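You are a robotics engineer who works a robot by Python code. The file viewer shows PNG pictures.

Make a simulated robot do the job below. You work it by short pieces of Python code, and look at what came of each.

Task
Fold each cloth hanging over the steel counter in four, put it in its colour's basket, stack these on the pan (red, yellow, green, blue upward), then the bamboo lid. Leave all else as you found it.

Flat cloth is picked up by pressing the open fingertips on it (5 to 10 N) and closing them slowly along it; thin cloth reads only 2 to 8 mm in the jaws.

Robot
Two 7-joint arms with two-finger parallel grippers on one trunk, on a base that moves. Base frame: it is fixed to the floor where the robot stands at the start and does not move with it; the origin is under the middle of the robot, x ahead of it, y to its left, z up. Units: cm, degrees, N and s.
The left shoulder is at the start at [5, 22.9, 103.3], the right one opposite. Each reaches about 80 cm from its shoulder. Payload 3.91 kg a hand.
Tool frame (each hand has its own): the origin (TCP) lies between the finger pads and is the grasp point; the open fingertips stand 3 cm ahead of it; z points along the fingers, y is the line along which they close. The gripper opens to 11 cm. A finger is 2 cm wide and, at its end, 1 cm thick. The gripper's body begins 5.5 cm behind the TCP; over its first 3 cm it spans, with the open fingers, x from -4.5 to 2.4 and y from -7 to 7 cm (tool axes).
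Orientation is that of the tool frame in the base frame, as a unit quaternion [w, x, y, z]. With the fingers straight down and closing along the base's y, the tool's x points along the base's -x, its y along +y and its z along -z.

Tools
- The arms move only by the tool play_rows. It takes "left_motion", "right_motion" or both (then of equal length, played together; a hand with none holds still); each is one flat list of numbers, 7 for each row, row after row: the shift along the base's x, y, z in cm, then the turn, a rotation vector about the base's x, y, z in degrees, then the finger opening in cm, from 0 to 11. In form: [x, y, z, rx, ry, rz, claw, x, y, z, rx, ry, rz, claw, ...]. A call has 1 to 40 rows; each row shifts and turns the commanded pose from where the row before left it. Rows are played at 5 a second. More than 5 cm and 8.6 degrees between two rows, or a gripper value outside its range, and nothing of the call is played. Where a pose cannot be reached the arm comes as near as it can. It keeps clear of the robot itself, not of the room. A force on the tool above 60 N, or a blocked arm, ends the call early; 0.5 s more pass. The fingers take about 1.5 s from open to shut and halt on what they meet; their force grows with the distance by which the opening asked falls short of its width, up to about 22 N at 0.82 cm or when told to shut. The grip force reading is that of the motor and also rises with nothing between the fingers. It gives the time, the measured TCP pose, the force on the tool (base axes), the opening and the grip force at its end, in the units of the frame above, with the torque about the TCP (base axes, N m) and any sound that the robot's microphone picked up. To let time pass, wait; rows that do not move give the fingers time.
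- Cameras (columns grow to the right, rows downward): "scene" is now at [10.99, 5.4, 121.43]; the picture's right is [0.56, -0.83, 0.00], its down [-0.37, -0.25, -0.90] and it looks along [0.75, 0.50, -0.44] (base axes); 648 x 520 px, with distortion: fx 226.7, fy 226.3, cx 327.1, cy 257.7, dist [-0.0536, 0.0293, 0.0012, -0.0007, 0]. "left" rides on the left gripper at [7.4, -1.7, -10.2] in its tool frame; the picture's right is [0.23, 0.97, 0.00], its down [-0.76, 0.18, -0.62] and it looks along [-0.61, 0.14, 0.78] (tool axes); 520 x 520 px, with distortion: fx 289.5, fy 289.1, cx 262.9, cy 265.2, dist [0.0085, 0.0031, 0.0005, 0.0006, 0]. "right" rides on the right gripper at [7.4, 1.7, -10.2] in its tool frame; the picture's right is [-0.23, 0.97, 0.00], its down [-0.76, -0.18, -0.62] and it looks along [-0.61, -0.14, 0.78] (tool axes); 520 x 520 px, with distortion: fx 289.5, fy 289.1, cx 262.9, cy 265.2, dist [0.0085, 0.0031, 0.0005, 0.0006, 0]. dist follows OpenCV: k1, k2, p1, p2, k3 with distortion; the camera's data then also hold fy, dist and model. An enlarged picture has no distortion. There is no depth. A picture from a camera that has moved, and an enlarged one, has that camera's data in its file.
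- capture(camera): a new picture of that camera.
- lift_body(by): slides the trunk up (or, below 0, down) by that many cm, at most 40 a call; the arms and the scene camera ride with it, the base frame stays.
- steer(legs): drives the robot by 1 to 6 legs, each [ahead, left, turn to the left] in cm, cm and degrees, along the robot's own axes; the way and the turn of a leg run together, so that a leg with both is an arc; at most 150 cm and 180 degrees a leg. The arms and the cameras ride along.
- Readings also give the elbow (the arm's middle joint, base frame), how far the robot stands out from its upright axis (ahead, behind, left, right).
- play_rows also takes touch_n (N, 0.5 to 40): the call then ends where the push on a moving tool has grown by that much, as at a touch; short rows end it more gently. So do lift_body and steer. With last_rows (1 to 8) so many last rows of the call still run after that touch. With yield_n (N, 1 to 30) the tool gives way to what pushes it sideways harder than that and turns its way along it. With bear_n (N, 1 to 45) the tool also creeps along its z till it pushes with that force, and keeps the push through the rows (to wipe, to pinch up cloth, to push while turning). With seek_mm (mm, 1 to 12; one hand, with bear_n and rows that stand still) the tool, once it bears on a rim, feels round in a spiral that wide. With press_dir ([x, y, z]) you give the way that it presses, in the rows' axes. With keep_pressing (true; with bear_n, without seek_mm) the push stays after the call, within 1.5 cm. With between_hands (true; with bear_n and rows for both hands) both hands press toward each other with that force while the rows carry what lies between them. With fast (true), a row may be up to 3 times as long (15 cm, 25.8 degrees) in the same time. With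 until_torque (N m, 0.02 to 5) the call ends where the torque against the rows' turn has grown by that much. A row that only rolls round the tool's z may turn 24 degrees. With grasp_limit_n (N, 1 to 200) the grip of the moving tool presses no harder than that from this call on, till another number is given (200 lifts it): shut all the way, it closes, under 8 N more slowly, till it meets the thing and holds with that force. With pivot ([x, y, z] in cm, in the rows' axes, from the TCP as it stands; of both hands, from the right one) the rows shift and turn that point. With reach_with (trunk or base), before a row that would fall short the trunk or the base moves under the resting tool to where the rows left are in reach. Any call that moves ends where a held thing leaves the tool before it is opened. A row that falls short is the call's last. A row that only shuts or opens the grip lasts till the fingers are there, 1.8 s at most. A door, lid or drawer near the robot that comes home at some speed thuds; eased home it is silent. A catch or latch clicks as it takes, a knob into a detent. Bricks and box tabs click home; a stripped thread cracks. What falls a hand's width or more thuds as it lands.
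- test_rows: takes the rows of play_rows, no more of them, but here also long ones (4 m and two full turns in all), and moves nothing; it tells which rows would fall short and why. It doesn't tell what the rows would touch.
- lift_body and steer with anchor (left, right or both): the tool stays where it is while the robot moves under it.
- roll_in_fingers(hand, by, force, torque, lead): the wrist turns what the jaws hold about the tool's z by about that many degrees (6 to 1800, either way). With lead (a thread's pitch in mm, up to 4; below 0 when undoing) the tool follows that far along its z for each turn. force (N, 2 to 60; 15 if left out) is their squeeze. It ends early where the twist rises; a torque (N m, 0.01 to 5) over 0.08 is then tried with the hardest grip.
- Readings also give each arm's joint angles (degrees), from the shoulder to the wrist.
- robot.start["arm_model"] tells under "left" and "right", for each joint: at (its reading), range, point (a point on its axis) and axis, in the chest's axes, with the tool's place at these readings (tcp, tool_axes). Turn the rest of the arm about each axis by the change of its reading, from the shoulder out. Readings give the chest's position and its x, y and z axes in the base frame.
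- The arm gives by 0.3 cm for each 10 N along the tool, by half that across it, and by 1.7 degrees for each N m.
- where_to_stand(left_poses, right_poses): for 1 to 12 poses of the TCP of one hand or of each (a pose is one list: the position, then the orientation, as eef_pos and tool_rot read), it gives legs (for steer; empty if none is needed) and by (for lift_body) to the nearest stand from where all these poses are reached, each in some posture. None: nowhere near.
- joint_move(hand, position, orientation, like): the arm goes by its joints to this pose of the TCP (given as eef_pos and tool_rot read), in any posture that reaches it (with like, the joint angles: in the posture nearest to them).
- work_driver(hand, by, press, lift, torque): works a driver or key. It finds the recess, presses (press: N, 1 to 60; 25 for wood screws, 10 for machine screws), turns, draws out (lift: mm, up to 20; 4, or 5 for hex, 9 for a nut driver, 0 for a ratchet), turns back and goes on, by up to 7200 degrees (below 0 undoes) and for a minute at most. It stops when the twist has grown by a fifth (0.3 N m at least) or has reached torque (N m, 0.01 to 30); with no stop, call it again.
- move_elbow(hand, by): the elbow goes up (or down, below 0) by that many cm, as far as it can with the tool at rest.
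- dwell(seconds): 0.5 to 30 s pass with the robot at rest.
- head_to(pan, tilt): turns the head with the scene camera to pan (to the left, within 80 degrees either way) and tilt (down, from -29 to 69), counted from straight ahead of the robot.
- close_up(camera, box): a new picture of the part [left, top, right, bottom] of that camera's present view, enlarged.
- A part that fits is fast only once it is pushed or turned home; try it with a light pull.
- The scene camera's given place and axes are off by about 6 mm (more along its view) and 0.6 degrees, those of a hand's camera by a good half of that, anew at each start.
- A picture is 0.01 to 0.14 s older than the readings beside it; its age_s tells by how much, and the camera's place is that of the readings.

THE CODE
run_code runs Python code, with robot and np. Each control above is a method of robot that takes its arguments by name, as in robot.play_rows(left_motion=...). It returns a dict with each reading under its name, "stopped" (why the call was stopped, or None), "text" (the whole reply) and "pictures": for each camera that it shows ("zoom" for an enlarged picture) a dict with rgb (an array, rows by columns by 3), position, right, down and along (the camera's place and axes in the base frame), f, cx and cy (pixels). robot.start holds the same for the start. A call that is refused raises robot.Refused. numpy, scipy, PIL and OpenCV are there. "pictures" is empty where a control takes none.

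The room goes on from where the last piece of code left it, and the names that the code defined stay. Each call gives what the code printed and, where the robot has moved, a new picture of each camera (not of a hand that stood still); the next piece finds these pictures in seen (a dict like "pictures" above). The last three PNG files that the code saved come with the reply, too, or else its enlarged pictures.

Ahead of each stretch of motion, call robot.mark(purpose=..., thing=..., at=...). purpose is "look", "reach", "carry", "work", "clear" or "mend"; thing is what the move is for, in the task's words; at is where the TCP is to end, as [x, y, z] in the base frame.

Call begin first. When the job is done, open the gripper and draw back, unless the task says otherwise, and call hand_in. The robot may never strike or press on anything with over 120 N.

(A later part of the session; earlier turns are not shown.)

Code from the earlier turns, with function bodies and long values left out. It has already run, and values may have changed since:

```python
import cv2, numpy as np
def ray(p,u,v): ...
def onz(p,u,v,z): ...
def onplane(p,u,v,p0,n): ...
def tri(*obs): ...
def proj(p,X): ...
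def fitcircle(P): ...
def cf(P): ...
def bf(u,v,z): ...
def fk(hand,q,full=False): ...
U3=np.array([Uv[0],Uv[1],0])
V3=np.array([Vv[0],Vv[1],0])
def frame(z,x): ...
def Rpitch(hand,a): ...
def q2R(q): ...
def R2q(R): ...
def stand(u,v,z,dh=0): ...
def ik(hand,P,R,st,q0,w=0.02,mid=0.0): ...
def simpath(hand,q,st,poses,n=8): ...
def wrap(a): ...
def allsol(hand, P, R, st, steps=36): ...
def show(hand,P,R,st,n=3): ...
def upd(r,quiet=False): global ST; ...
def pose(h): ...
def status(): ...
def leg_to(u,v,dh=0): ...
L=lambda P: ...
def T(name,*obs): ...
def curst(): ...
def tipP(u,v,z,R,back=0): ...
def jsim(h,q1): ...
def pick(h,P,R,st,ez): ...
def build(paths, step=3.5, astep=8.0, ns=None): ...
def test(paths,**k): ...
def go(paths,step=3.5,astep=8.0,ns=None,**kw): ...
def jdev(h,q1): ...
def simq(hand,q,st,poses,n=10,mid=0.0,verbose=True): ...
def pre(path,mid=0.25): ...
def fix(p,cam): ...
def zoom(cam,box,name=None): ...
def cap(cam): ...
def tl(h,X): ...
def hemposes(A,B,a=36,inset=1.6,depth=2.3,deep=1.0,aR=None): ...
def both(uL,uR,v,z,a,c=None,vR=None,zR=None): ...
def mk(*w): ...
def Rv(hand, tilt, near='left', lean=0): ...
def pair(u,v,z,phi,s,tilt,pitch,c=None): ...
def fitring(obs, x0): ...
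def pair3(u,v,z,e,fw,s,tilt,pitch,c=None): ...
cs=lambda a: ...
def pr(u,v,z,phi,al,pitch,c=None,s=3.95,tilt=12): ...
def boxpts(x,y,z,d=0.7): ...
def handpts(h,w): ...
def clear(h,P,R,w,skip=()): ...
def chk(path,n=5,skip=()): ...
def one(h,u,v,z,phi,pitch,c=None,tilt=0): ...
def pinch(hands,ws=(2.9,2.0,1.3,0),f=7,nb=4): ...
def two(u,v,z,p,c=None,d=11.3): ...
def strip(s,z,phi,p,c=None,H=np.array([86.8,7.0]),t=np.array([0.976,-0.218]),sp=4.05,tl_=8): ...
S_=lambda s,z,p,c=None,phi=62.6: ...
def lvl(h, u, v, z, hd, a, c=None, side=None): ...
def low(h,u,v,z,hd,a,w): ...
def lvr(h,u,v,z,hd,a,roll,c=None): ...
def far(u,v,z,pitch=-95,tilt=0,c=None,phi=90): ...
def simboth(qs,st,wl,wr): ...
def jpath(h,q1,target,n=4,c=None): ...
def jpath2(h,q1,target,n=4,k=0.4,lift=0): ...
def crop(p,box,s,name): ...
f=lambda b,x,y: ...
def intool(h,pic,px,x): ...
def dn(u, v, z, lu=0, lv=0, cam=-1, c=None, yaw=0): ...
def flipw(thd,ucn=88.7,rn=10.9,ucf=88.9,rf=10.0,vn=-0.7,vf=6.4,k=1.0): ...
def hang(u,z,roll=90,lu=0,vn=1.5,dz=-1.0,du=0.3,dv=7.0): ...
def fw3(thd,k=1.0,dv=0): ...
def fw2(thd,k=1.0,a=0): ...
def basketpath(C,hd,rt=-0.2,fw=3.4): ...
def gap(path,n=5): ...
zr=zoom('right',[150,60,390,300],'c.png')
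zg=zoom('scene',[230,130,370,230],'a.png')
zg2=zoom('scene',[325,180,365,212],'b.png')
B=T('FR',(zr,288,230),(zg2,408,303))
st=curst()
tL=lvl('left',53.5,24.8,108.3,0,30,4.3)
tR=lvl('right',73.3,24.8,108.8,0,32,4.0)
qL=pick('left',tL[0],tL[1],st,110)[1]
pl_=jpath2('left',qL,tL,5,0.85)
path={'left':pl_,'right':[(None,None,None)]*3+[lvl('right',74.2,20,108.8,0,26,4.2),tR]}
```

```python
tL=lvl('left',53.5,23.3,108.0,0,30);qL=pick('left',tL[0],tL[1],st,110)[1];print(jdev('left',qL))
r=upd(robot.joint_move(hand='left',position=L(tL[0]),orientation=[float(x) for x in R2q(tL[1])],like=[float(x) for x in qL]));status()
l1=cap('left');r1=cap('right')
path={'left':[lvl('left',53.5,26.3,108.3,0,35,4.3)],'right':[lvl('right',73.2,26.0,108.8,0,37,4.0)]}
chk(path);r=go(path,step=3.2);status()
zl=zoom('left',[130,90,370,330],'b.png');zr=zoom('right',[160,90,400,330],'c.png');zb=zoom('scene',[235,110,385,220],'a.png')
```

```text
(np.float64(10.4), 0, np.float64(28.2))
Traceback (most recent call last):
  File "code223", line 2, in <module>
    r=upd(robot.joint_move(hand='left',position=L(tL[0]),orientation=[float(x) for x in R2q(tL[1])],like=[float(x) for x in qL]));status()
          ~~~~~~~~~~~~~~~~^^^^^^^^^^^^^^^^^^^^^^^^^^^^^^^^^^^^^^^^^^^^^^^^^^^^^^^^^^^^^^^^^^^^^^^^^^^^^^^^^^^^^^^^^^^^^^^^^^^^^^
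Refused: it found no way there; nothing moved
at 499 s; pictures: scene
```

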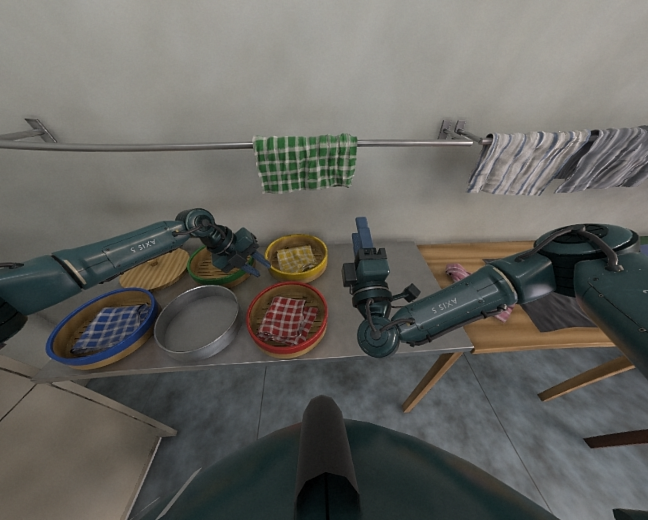

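```python
pl_=jpath('left',qL,(tL[0],tL[1],4.3),8)
path={'left':pl_}
pre(path);r=test(path,astep=8.5)
r=go({'left':pl_[:5]},astep=8.5);status()
```

```text
left [ 69.  37. -80.  77. -83.  42.  47.] 0.0 elbow [ 24.18  -7.13 110.42] min z 110.4
  left [ 64.  35. -76.  80. -85.  28.  47.] 0.0 elbow [ 24.95  -7.4  108.48] min z 108.5
  left [ 61.  34. -75.  82. -93.  12.  53.] 0.0 elbow [ 25.63  -7.72 106.89] min z 106.9
  left [  46.   28.  -55.   85. -121.    9.   65.] 0.0 elbow [ 28.4  -10.37 100.6 ] min z 100.6
  left [  32.   17.  -37.   88. -133.    7.   60.] 0.0 elbow [ 33.49 -14.07  94.88] min z 94.9
  left [  23.    7.  -25.   91. -136.    1.   51.] 0.0 elbow [ 38.63 -17.63  91.73] min z 91.7
  left [  17.   -1.  -20.   93. -134.   -8.   40.] 0.0 elbow [ 42.39 -20.74  90.28] min z 90.3
  left [  11.   -4.  -18.   96. -129.  -21.   31.] 0.0 elbow [ 44.2  -23.36  89.57] min z 89.6
16 rows: every row is in reach
t 501.6 robot [ 64.36 -36.   119.44] hd 0.1
left tcp [ 60.82  25.74 103.4 ] tip [ 62.6   28.12 103.81] w 3.04 gf 0.1 F [-0.8, -0.9, 0.4] q [33.1, 17.8, -38.1, 87.7, -138.4, 6.1, 67.4] el [ 32.94 -13.82  95.18]
right tcp [ 73.7   11.87 107.79] tip [ 73.66  14.69 108.81] w 4.34 gf 0.1 F [-0.6, -0.1, -0.4] q [81.5, 29.9, -119.5, 120.5, -41.1, -104.6, 21.0] el [100.98  -3.86 114.41]
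at 502 s; pictures: scene, left
```

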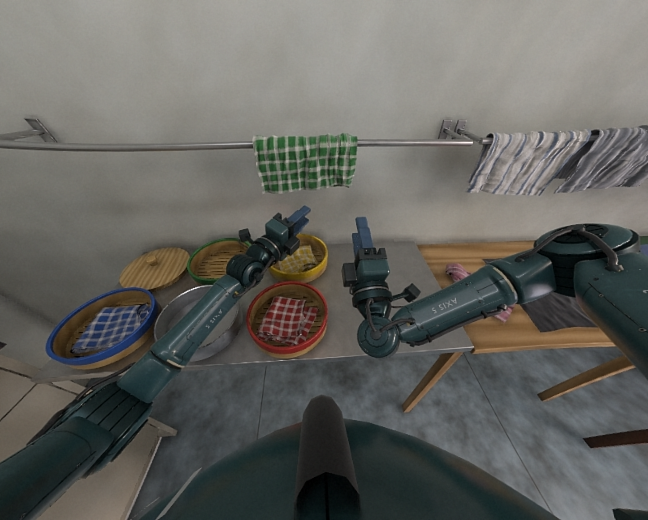

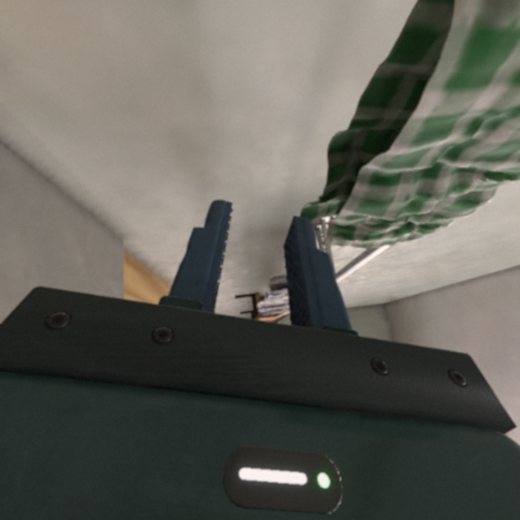

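```python
path={'left':pl_[5:],'right':[lvl('right',73.6,18,108.8,0,24),lvl('right',73.5,21,108.8,0,28),lvl('right',73.3,23.5,108.8,0,32,4.0)]}
pre(path);r=test(path,astep=8.5)
r=go(path,astep=8.5);status()
r=upd(robot.move_elbow(hand='left',by=18));status()
l1=cap('left');r1=cap('right')
```

```text
left [  23.    7.  -25.   91. -141.    1.   56.] 0.0 elbow [ 38.58 -17.61  91.74] min z 91.7
  left [  16.   -1.  -19.   93. -138.   -8.   44.] 0.0 elbow [ 42.72 -20.85  90.25] min z 90.3
  left [  11.   -5.  -17.   96. -132.  -20.   33.] 0.0 elbow [ 44.82 -23.56  89.58] min z 89.6
  right [  75.   30. -112.  112.  -47.  -97.   20.] 0.0 elbow [101.16  -4.63 111.61] min z 111.6
  right [  70.   30. -106.  103.  -53.  -91.   22.] 0.0 elbow [100.66  -5.06 109.55] min z 109.5
  right [  67.   27. -101.   94.  -59.  -87.   25.] 0.0 elbow [ 99.54  -5.19 107.87] min z 107.9
6 rows: every row is in reach
t 504.2 robot [ 64.36 -36.   119.45] hd 0.1
left tcp [ 53.64  20.77 106.62] tip [ 53.64  23.37 108.12] w 4.27 gf 0.0 F [-0.9, -1.2, 0.2] q [11.7, -4.1, -18.7, 95.9, -127.8, -20.7, 30.0] el [ 44.15 -23.26  89.58]
right tcp [ 73.3   20.96 107.24] tip [ 73.3   23.51 108.83] w 4.06 gf 0.0 F [-0.5, -0.4, -0.2] q [74.8, 25.1, -112.1, 93.8, -52.0, -93.0, 29.7] el [ 98.5   -3.45 111.19]
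t 506.8 robot [ 64.36 -36.   119.43] hd 0.1
left tcp [ 53.58  20.76 106.57] tip [ 53.58  23.35 108.08] w 4.27 gf 0.0 F [-0.8, -1.1, 0.0] q [65.6, 29.9, -100.2, 95.6, -59.2, -84.7, 25.9] el [ 27.52  -6.27 107.59]
right tcp [ 73.26  20.95 107.24] tip [ 73.26  23.49 108.83] w 4.06 gf 0.2 F [-0.5, -0.2, -0.5] q [74.9, 25.1, -112.1, 93.8, -52.0, -93.0, 29.7] el [ 98.5   -3.45 111.19]
at 507 s; pictures: scene, right, left
```

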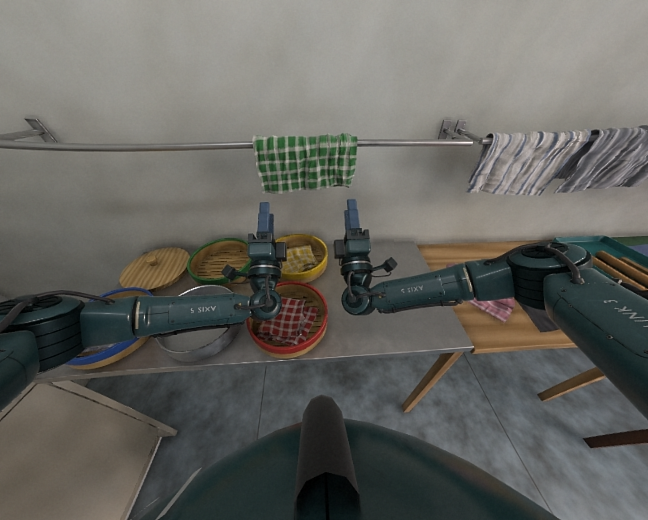

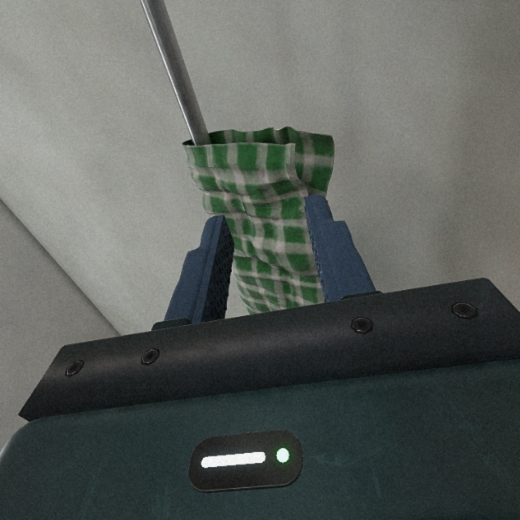

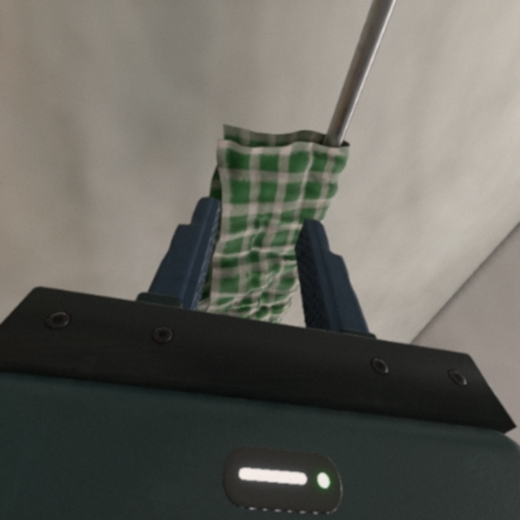

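```python
zl=zoom('left',[160,90,320,250],'b.png');zr=zoom('right',[220,90,380,250],'c.png');zb=zoom('scene',[240,120,370,215],'a.png')
```

```text
at 507 s; pictures: b.png, c.png, a.png
```

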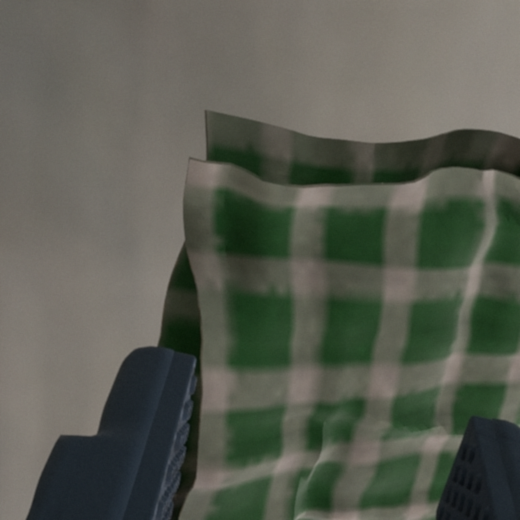

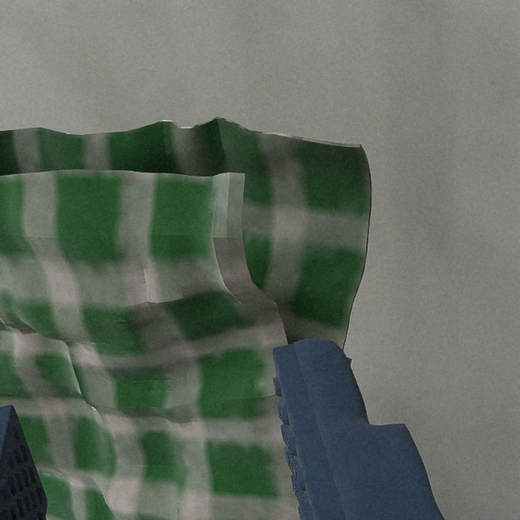

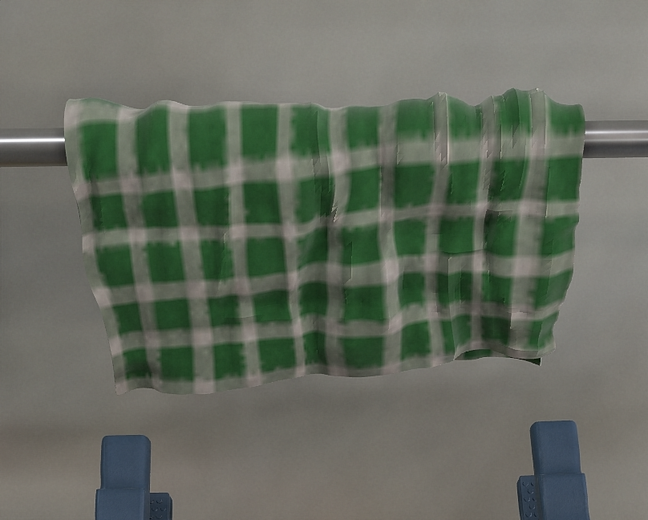

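```python
A=T('FL',(zl,189,158),(zb,116,394));B=T('FR',(zr,244,173),(zb,556,349));T('BR',(zr,362,145),(zb,541,365))
print('BL',[cf(onplane(zl,205,110,bf(u,0,0),U3)).round(1).tolist() for u in(51.4,51.8,52.2)])
print('front hem L',[cf(onplane(zl,*p,bf(u,0,0),U3)).round(1).tolist() for p,u in(((183,210),A[0]+1),((190,260),A[0]+2),((200,310),A[0]+3))])
print('front hem R',[cf(onplane(zr,*p,bf(u,0,0),U3)).round(1).tolist() for p,u in(((244,240),B[0]-0.8),((252,280),B[0]-1.6),((278,308),B[0]-2.6))])
print('back hem R',[cf(onplane(zr,*p,bf(u,0,0),U3)).round(1).tolist() for p,u in(((371,200),73.5),((365,270),72.3),((350,330),71))])
T('hem R2',(zr,252,280),(zb,520,357))
```

```text
FL [ 51.69  30.51 108.63] [0.02, 0.02]
FR [ 74.79  30.51 110.46] [0.07, 0.07]
BR [ 74.47  32.52 108.72] [0.16, 0.16]
BL [[51.4, 32.8, 110.0], [51.8, 34.3, 110.7], [52.2, 35.9, 111.5]]
front hem L [[52.7, 30.4, 108.6], [53.7, 30.3, 108.9], [54.7, 30.1, 109.1]]
front hem R [[74.0, 29.2, 110.0], [73.2, 29.2, 109.9], [72.2, 30.0, 109.9]]
back hem R [[73.5, 32.4, 108.7], [72.3, 31.6, 108.6], [71.0, 31.4, 108.9]]
hem R2 [ 72.81  29.92 110.34] [0.04, 0.04]
at 507 s; pictures: none, as the robot has not moved
```

```python
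PL,RL,PR,RR=hemposes((51.7,30.5,108.6),(74.8,29.7,110.3),a=41,deep=0.95,depth=2.45,inset=1.55)
path={'left':[(PL-3.2*RL[:,2],RL,4.3),(PL,RL,4.3)],'right':[(PR-3.2*RR[:,2],RR,4.3),(PR,RR,4.3)]}
chk(path);pre(path)
r=go(path,step=[2.6,1.6])
zl=zoom('left',[180,120,360,300],'b.png');zr=zoom('right',[170,120,350,300],'c.png');status()
```

```text
left [((15.0, 'red'), (3.6, 'red')), ((15.5, 'yellow'), (3.8, 'red'))]
right [((17.6, 'red'), (5.0, 'red')), ((18.2, 'yellow'), (5.3, 'red'))]
  left [ 64.  21. -96.  72. -70. -82.  43.] 0.0 elbow [ 31.92  -4.89 106.24] min z 106.2
  left [ 65.  20. -92.  68. -70. -77.  44.] 0.0 elbow [ 32.68  -4.41 106.71] min z 106.3
  right [  72.   20. -107.   76.  -61.  -87.   34.] 0.0 elbow [ 96.04  -3.06 109.83] min z 109.8
  right [  72.   20. -102.   72.  -63.  -81.   34.] 0.0 elbow [ 95.55  -2.92 109.78] min z 109.8
t 508.7 robot [ 64.36 -36.   119.36] hd 0.1
left tcp [ 53.08  29.1  109.23] tip [ 53.    31.37 111.19] w 4.27 gf 0.0 F [-0.9, -1.5, 0.2] q [68.4, 19.5, -98.0, 68.1, -65.4, -79.9, 45.1] el [ 32.74  -3.77 108.1 ]
right tcp [ 73.22  28.47 110.63] tip [ 73.15  30.74 112.59] w 4.34 gf 0.1 F [-0.3, -0.4, -0.3] q [77.7, 18.0, -111.7, 71.7, -55.1, -85.6, 37.7] el [ 94.78  -1.94 112.3 ]
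at 509 s; pictures: scene, right, left, b.png, c.png
```

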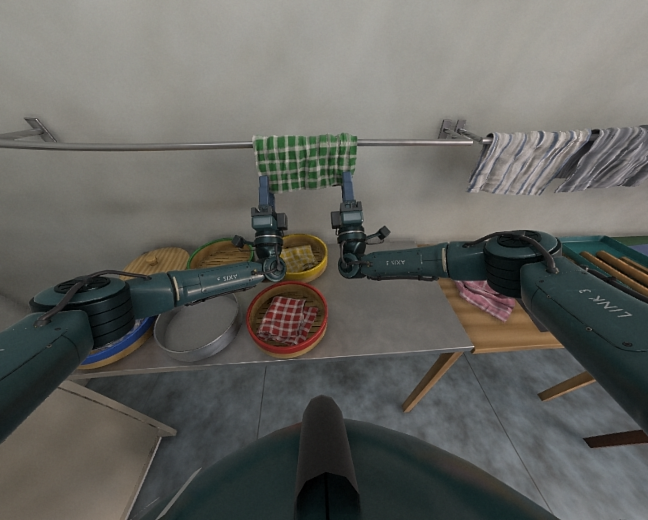

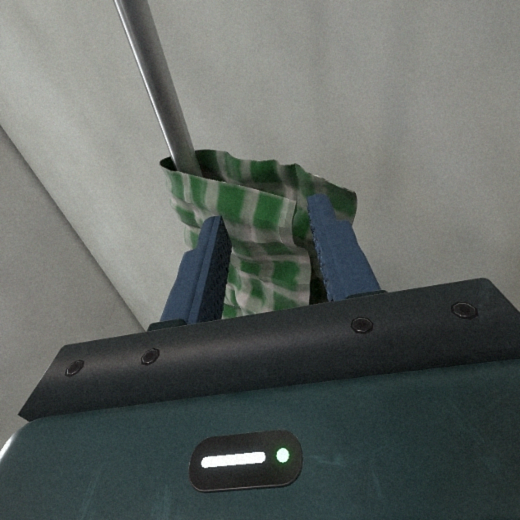

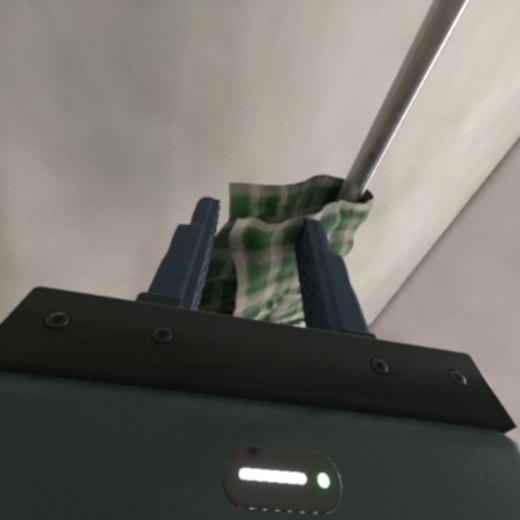

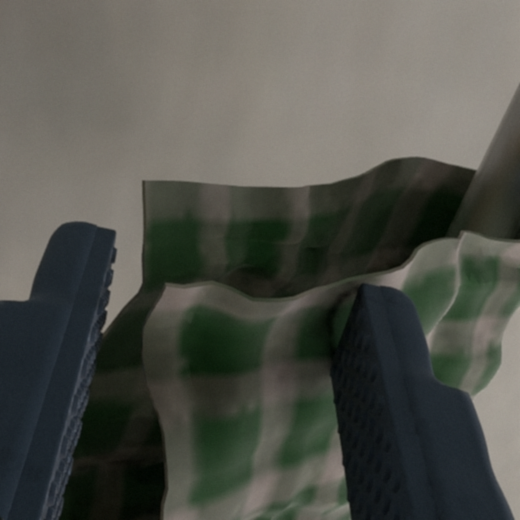

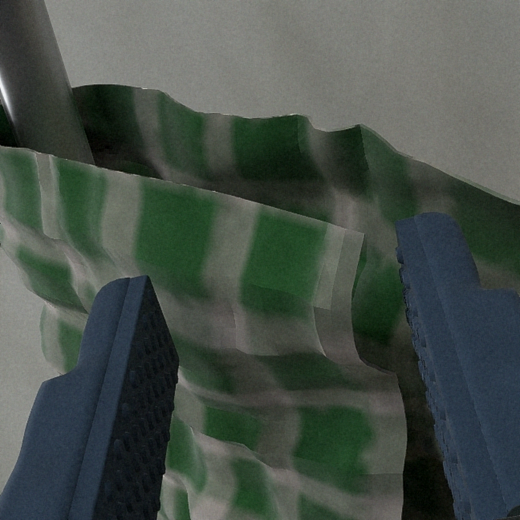

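```python
print(intool('left',zl,(165,284),1.5),intool('left',zl,(143,340),0.5),intool('right',zr,(363,234),1.6),intool('right',zr,(353,300),0.8),intool('right',zr,(360,360),0))
P,R=pose('right')
r=go({'left':[(None,None,3.4),(None,None,0)],'right':[(P+0.45*R[:,2],None,3.4),(None,None,0)]},ns=[1,1]);status()
robot.mark(purpose='carry',thing='green cloth',at=L(both(77,97.5,13,90,-50)[0][0]))
r=go(mk(both(53.0,73.2,24.8,114.8,22,zR=115.5)),step=3);status()
zl=zoom('left',[130,90,390,350],'b.png');zr=zoom('right',[130,90,390,350],'c.png')
```

```text
[ 1.5  -1.29  0.47] [ 0.5  -1.44  0.46] [1.6  1.69 1.56] [0.8  1.36 1.05] [-0.    1.3   0.58]
t 509.8 robot [ 64.36 -36.   119.36] hd 0.1
left tcp [ 53.06  29.12 109.15] tip [ 52.99  31.39 111.1 ] w 0.22 gf 22.0 F [-0.9, -1.4, 0.1] q [68.4, 19.5, -98.0, 68.0, -65.5, -79.9, 45.1] el [ 32.74  -3.77 108.1 ]
right tcp [ 73.25  28.84 110.89] tip [ 73.19  31.11 112.85] w 0.18 gf 22.1 F [-0.3, -0.2, -0.3] q [77.9, 17.8, -111.5, 70.9, -55.0, -85.0, 38.0] el [ 94.7   -1.93 112.4 ]
t 511.7 robot [ 64.36 -36.   119.42] hd 0.1
left tcp [ 53.05  21.97 113.76] tip [ 53.05  24.75 114.89] w 0.22 gf 21.8 F [-1.2, -1.2, 0.4] q [73.9, 34.6, -94.4, 106.4, -41.6, -78.4, 14.9] el [ 25.33  -5.86 111.89]
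right tcp [ 73.15  21.92 114.28] tip [ 73.15  24.7  115.41] w 0.18 gf 21.5 F [-0.4, -0.4, -0.4] q [84.0, 29.9, -105.7, 105.5, -35.0, -85.6, 19.8] el [100.82  -3.48 116.  ]
at 512 s; pictures: scene, right, left, b.png, c.png
```

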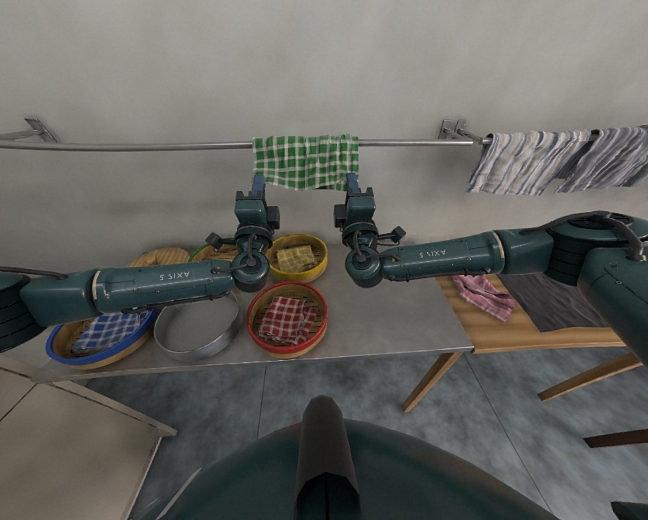

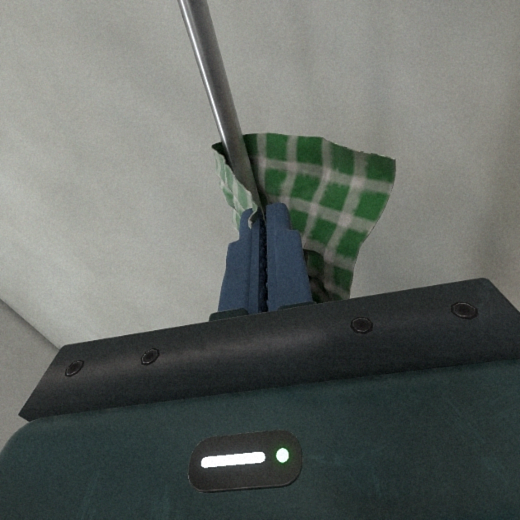

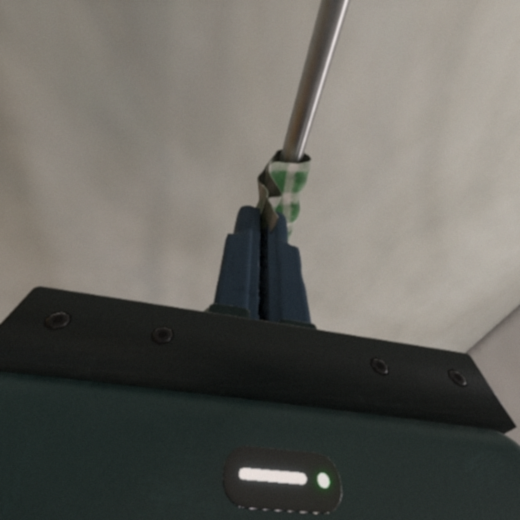

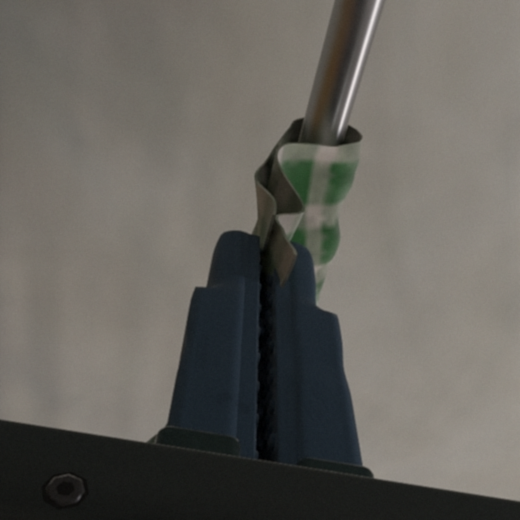

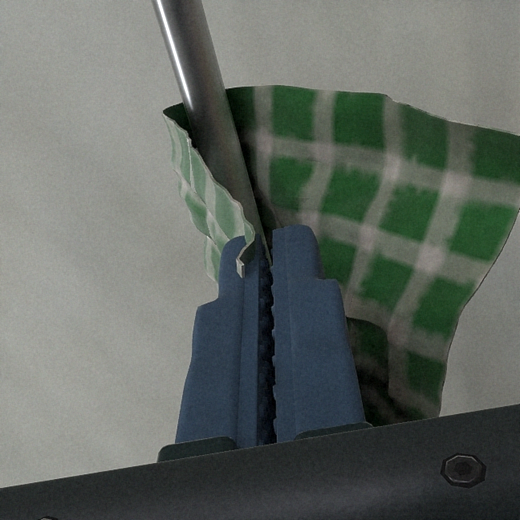

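```python
robot.mark(purpose='mend',thing='green cloth',at=L(pose('left')[0]))
r=go({'left':[(None,None,2.4)]},ns=[1]);status()
zl=zoom('left',[130,90,390,350],'b.png');zb=zoom('scene',[240,120,370,215],'a.png')
```

```text
t 512.9 robot [ 64.36 -36.   119.42] hd 0.1
left tcp [ 53.03  21.99 113.75] tip [ 53.03  24.77 114.88] w 2.41 gf 0.0 F [-1.2, -1.0, 0.6] q [73.9, 34.6, -94.4, 106.3, -41.7, -78.4, 14.9] el [ 25.24  -5.83 111.9 ]
right tcp [ 73.14  21.93 114.28] tip [ 73.14  24.71 115.41] w 0.18 gf 21.8 F [-0.3, -0.5, -0.4] q [84.0, 29.8, -105.7, 105.5, -35.0, -85.6, 19.8] el [100.82  -3.48 116.  ]
at 514 s; pictures: scene, left, b.png, a.png
```

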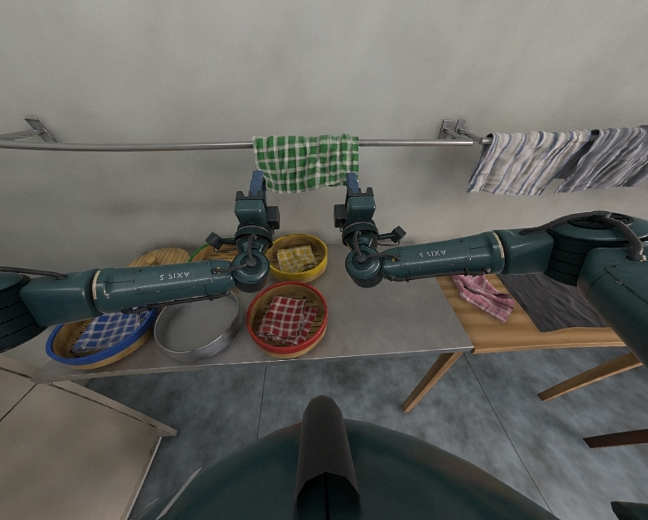

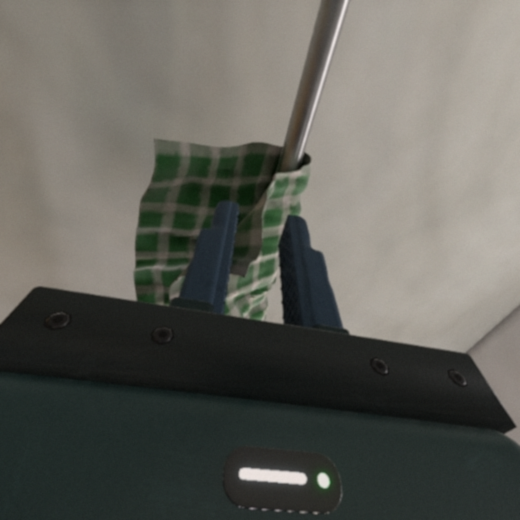

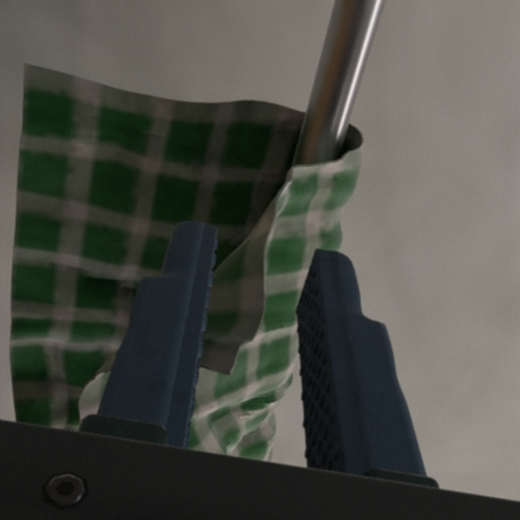

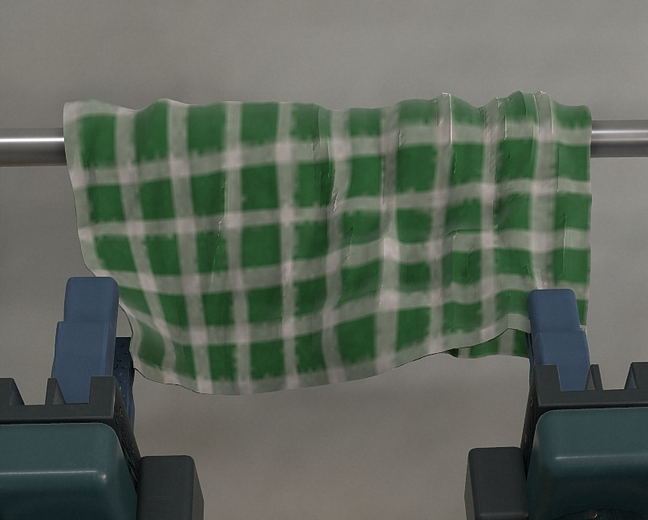

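```python
c=T('corner',(zl,230,373),(zb,134,369));print(tl('left',c))
c2=T('edge',(zl,262,315),(zb,130,325));print(tl('left',c2))
c3=T('hem',(zl,80,400),(zb,205,393));print(tl('left',c3))
z2=zoom('left',[150,200,290,340],'b.png');z3=zoom('scene',[250,160,300,205],'a.png')
```

```text
corner [ 54.56  22.58 113.59] [0.03, 0.03]
[-1.53 -0.36  0.48]
edge [ 54.28  24.3  114.97] [0.17, 0.17]
[-1.25  0.26  2.59]
hem [ 57.25  25.12 110.84] [0.29, 0.29]
[-4.22 -3.87  1.81]
at 516 s; pictures: b.png, a.png
```

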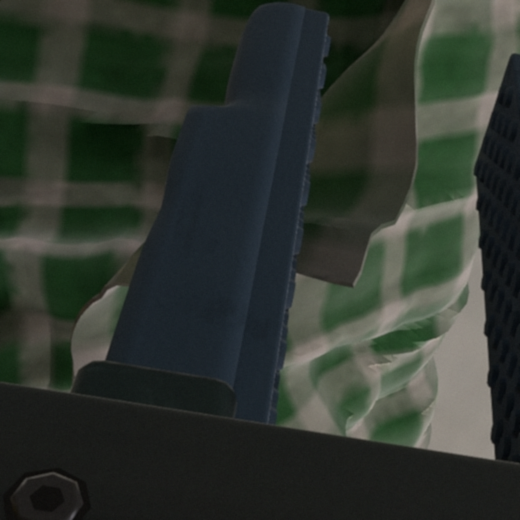

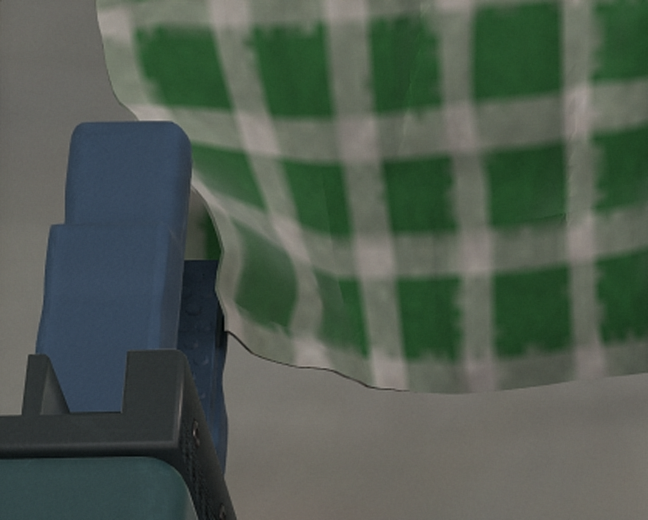

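```python
P,R=pose('left')
r=go({'left':[(P+R@np.array([-2.3,-0.6,0.4]),R,3.8)]},step=0.8);status()
z2=zoom('left',[150,150,350,350],'b.png');z3=zoom('scene',[250,160,310,210],'a.png')
```

```text
t 517.6 robot [ 64.36 -36.   119.42] hd 0.1
left tcp [ 55.35  22.58 113.35] tip [ 55.35  25.36 114.47] w 3.82 gf 0.0 F [-0.7, -0.9, 0.1] q [73.1, 30.0, -93.8, 102.8, -41.8, -79.1, 14.3] el [ 27.45  -4.87 111.22]
right tcp [ 73.15  21.93 114.28] tip [ 73.15  24.71 115.41] w 0.18 gf 22.0 F [-0.4, -0.3, -0.4] q [84.0, 29.8, -105.7, 105.5, -35.0, -85.6, 19.8] el [100.82  -3.48 116.  ]
at 518 s; pictures: scene, left, b.png, a.png
```

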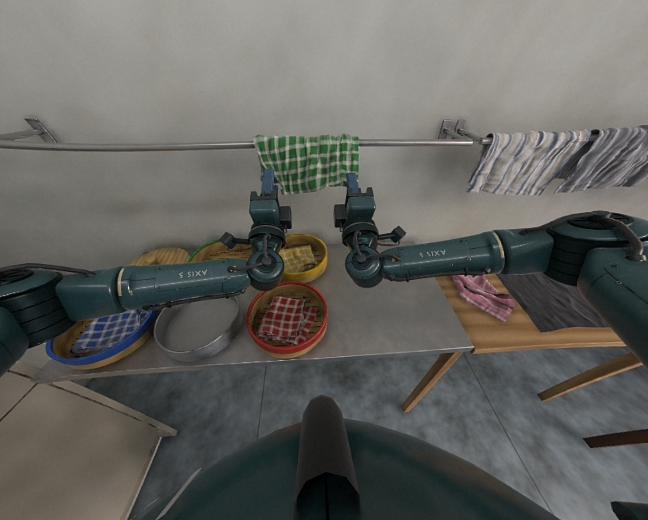

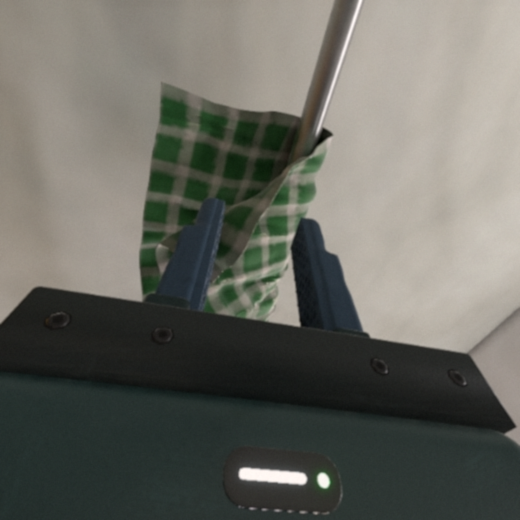

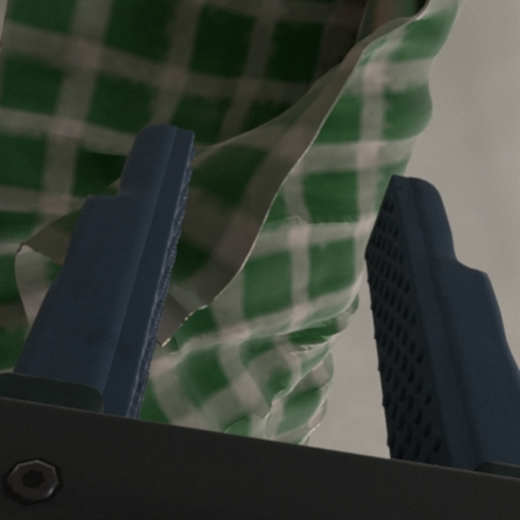

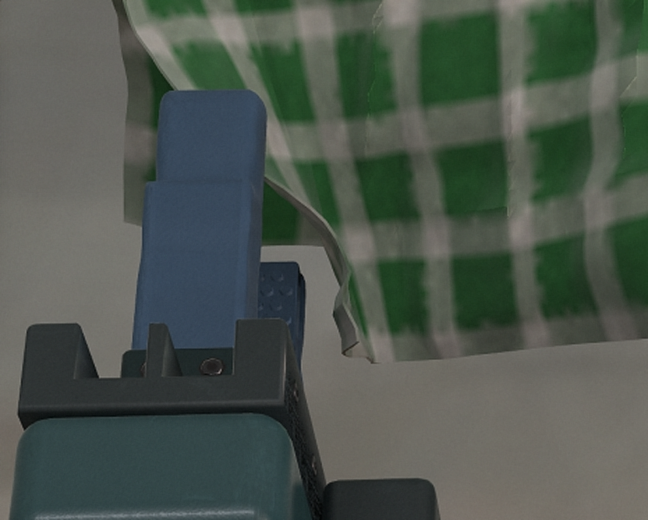

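```python
for n,a,b in(('corner',(163,345),(345,352)),('edge1',(215,300),(340,285)),('edge2',(245,262),(335,240)),('hemfold',(17,250),(375,362)),('edge3',(290,175),(270,180))):
    c=T(n,(z2,*a),(z3,*b));print('   ',tl('left',c))
```

```text
corner [ 57.61  23.67 111.81] [0.05, 0.05]
    [-2.25 -1.85  0.43]
edge1 [ 57.5   24.61 113.05] [0.17, 0.17]
    [-2.14 -1.06  1.76]
edge2 [ 57.3   25.41 113.84] [0.31, 0.31]
    [-1.95 -0.62  2.8 ]
hemfold [ 57.82  27.22 109.72] [0.06, 0.06]
    [-2.45 -5.11  2.93]
edge3 [ 55.83  26.38 114.86] [0.39, 0.39]
    [-0.49 -0.02  4.09]
at 518 s; pictures: none, as the robot has not moved
```

```python
def lowr(u,v,z,a,roll,w):
    P,R,_=lvr('left',u,v,z,0,a,roll);return (P+R[:,1]*w/2,R,w)
print(cf(pose('left')[0]+pose('left')[1]@np.array([0,-1.9,3])),cf(lowr(55.35,26.07,112.7,22,0,3.8)[0]))
path={'left':[lowr(55.5,25.9,112.7,25,35,4.3),lowr(55.6,26.2,112.5,32,72,4.2)]}
pre(path);gap({'left':path['left'],'right':[(None,None,None)]*2})
r=go(path,astep=8.4);status()
z2=zoom('left',[150,120,370,340],'b.png');z3=zoom('scene',[245,150,325,220],'a.png')
```

```text
[ 55.36  26.07 112.71] [ 55.35  22.58 113.34]
  left [ 76.  27. -99. 100. -43. -83. -17.] 0.0 elbow [ 28.99  -3.81 112.26] min z 111.3
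  left [  76.   22. -105.   91.  -50.  -87.  -46.] 0.0 elbow [ 31.34  -2.96 111.94] min z 111.9
hand gap [np.float64(5.7), np.float64(3.7)]
t 520.1 robot [ 64.36 -36.   119.47] hd 0.1
left tcp [ 57.5   23.37 111.48] tip [ 57.51  25.92 113.07] w 4.12 gf 0.1 F [-1.1, -1.7, 0.1] q [81.7, 20.6, -112.6, 91.1, -44.6, -90.3, -42.7] el [ 32.03  -2.15 114.51]
right tcp [ 73.13  21.93 114.28] tip [ 73.13  24.7  115.41] w 0.18 gf 22.4 F [-0.3, -0.3, -0.5] q [84.0, 29.8, -105.7, 105.4, -35.1, -85.6, 19.9] el [100.82  -3.48 116.  ]
at 520 s; pictures: scene, left, b.png, a.png
```

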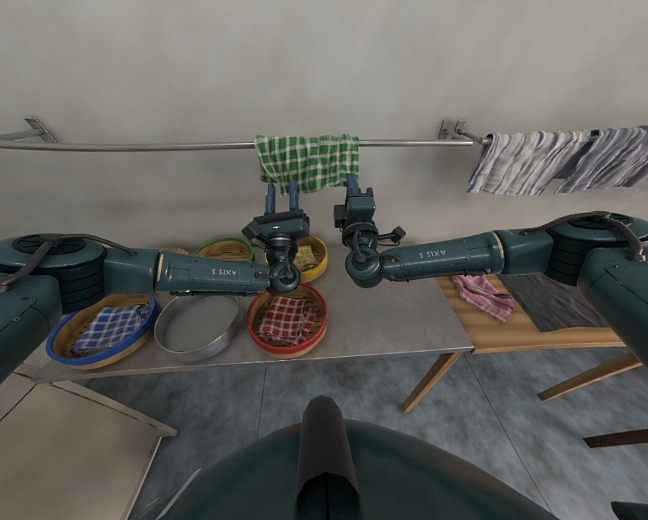

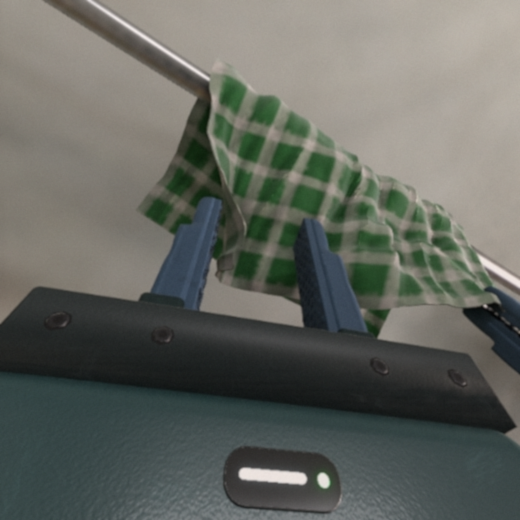

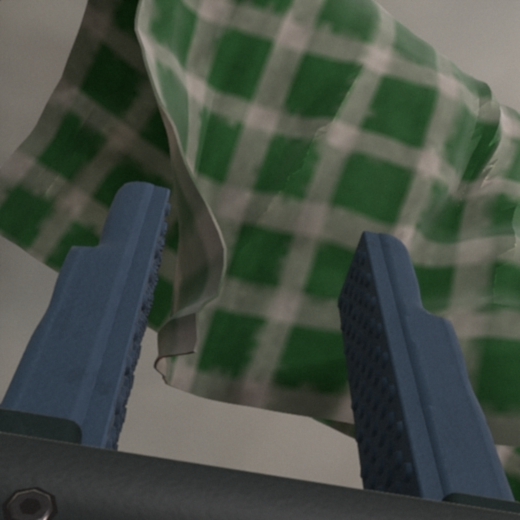

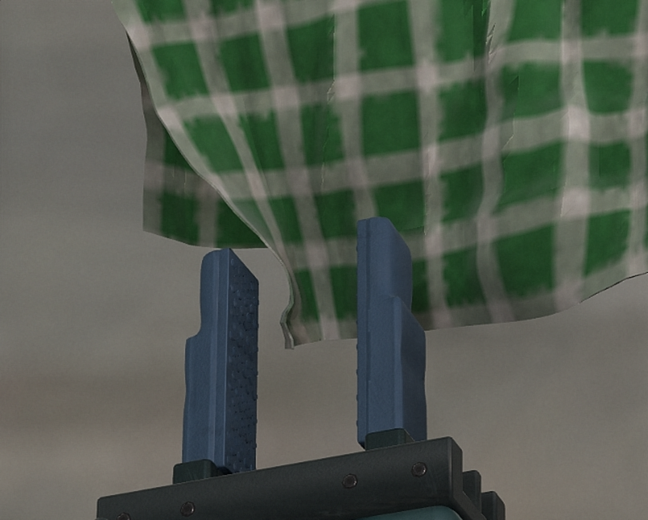

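```python
for n,a,b in(('corner',(194,352),(294,346)),('edge1',(195,313),(292,305)),('edge2',(224,260),(288,268)),('hemfold',(165,385),(287,347)),('edge3',(185,170),(245,215))):
    c=T(n,(z2,*a),(z3,*b));print('   ',tl('left',c))
z4=zoom('left',[195,215,275,295],'b.png');z5=zoom('scene',[268,175,298,201],'a.png')
```

```text
corner [ 57.08  24.89 110.57] [0.03, 0.03]
    [-1.37 -0.89  0.8 ]
edge1 [ 57.02  26.29 111.28] [0.08, 0.08]
    [-1.48 -0.99  2.36]
edge2 [ 57.08  26.16 112.61] [0.06, 0.06]
    [-0.36 -0.57  2.96]
hemfold [ 56.86  25.92 109.78] [0.32, 0.32]
    [-2.46 -1.47  1.25]
edge3 [ 55.71  27.18 114.02] [0.07, 0.07]
    [ 0.69 -1.68  4.56]
at 520 s; pictures: b.png, a.png
```

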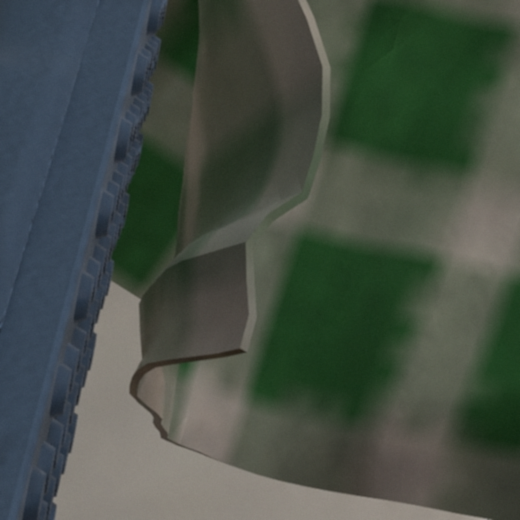

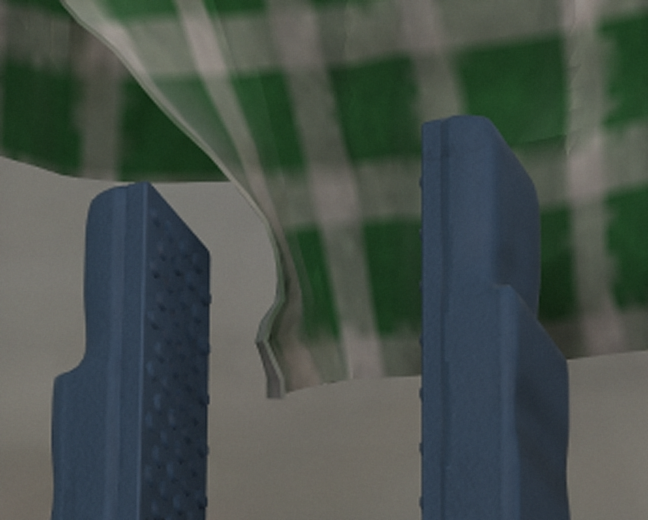

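```python
P,R=pose('left')
r=go({'left':[(P+R@np.array([-2.4,-0.8,0.3]),R,2.7)]},step=0.9)
z2=zoom('left',[190,160,330,300],'c.png')
r=go({'left':[(None,None,0)]},ns=[1]);status()
z4=zoom('left',[170,130,370,330],'b.png');z5=zoom('scene',[245,150,325,220],'a.png')
```

```text
t 521.9 robot [ 64.36 -36.   119.35] hd 0.1
left tcp [ 57.55  24.96 109.49] tip [ 57.56  27.51 111.08] w 0.16 gf 21.9 F [-1.3, -0.9, 0.2] q [80.2, 18.3, -113.9, 84.9, -44.9, -89.3, -38.8] el [ 33.24  -2.03 113.49]
right tcp [ 73.15  21.93 114.28] tip [ 73.15  24.71 115.41] w 0.18 gf 21.9 F [-0.5, -0.2, -0.3] q [84.1, 29.9, -105.7, 105.5, -34.9, -85.6, 19.8] el [100.82  -3.48 116.  ]
at 522 s; pictures: scene, left, c.png, b.png, a.png
```

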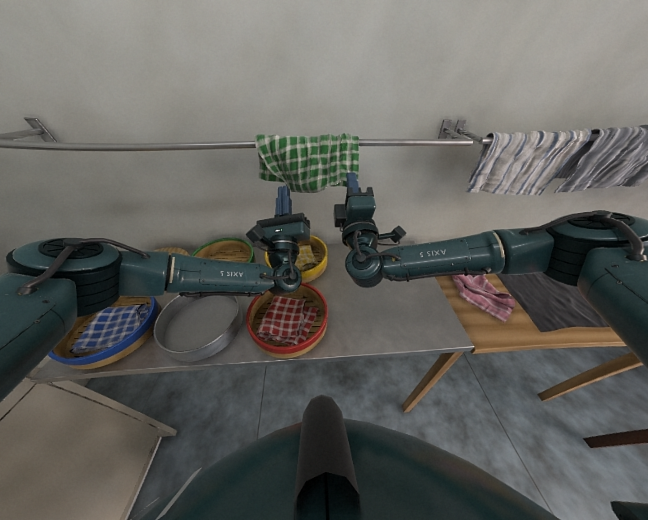

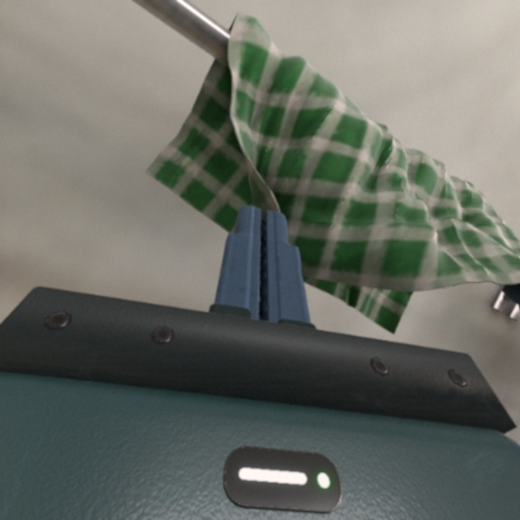

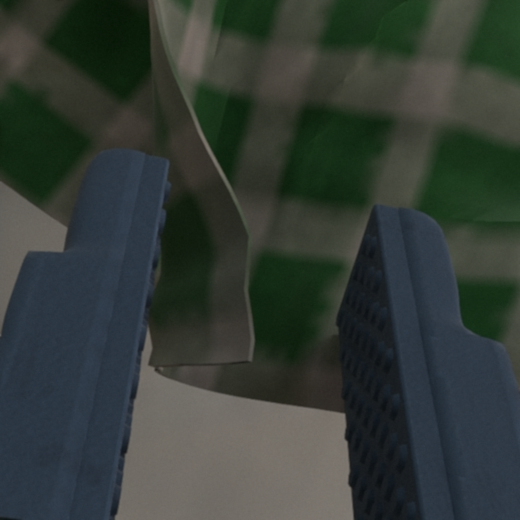

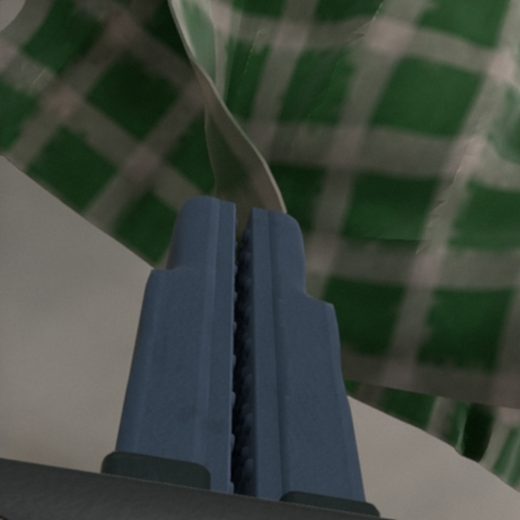

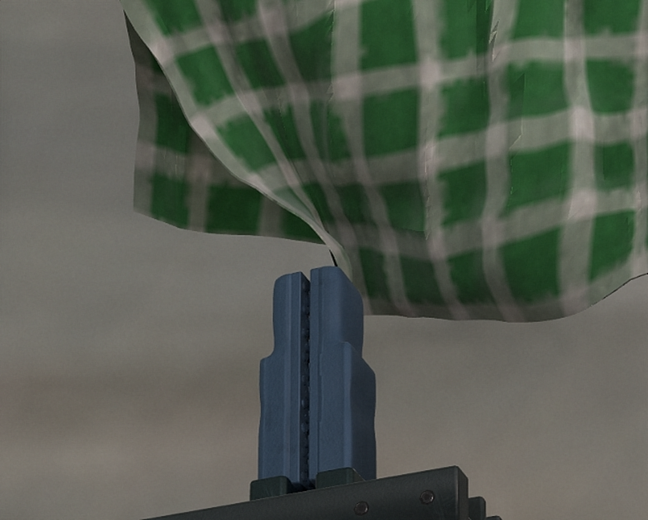

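```python
c=T('edge',(z4,283,205),(z5,337,262));print(tl('left',c))
P,R=pose('left')
r=go({'left':[(P-2*R[:,2],R,3.4)]},ns=[4]);status()
z4=zoom('left',[170,130,330,290],'b.png');z5=zoom('scene',[255,160,315,212],'a.png')
```

```text
edge [ 58.36  27.34 112.25] [0.14, 0.14]
[0.79 1.1  3.47]
t 523.2 robot [ 64.36 -36.   119.35] hd 0.1
left tcp [ 57.5   23.19 108.5 ] tip [ 57.51  25.74 110.09] w 3.41 gf 0.1 F [-0.9, -1.3, 0.0] q [79.0, 19.2, -114.5, 88.0, -46.2, -91.9, -40.0] el [ 32.71  -2.28 112.89]
right tcp [ 73.14  21.93 114.28] tip [ 73.14  24.71 115.41] w 0.18 gf 21.8 F [-0.3, -0.5, -0.3] q [84.1, 29.9, -105.7, 105.5, -34.9, -85.6, 19.8] el [100.82  -3.48 116.  ]
at 523 s; pictures: scene, left, b.png, a.png
```

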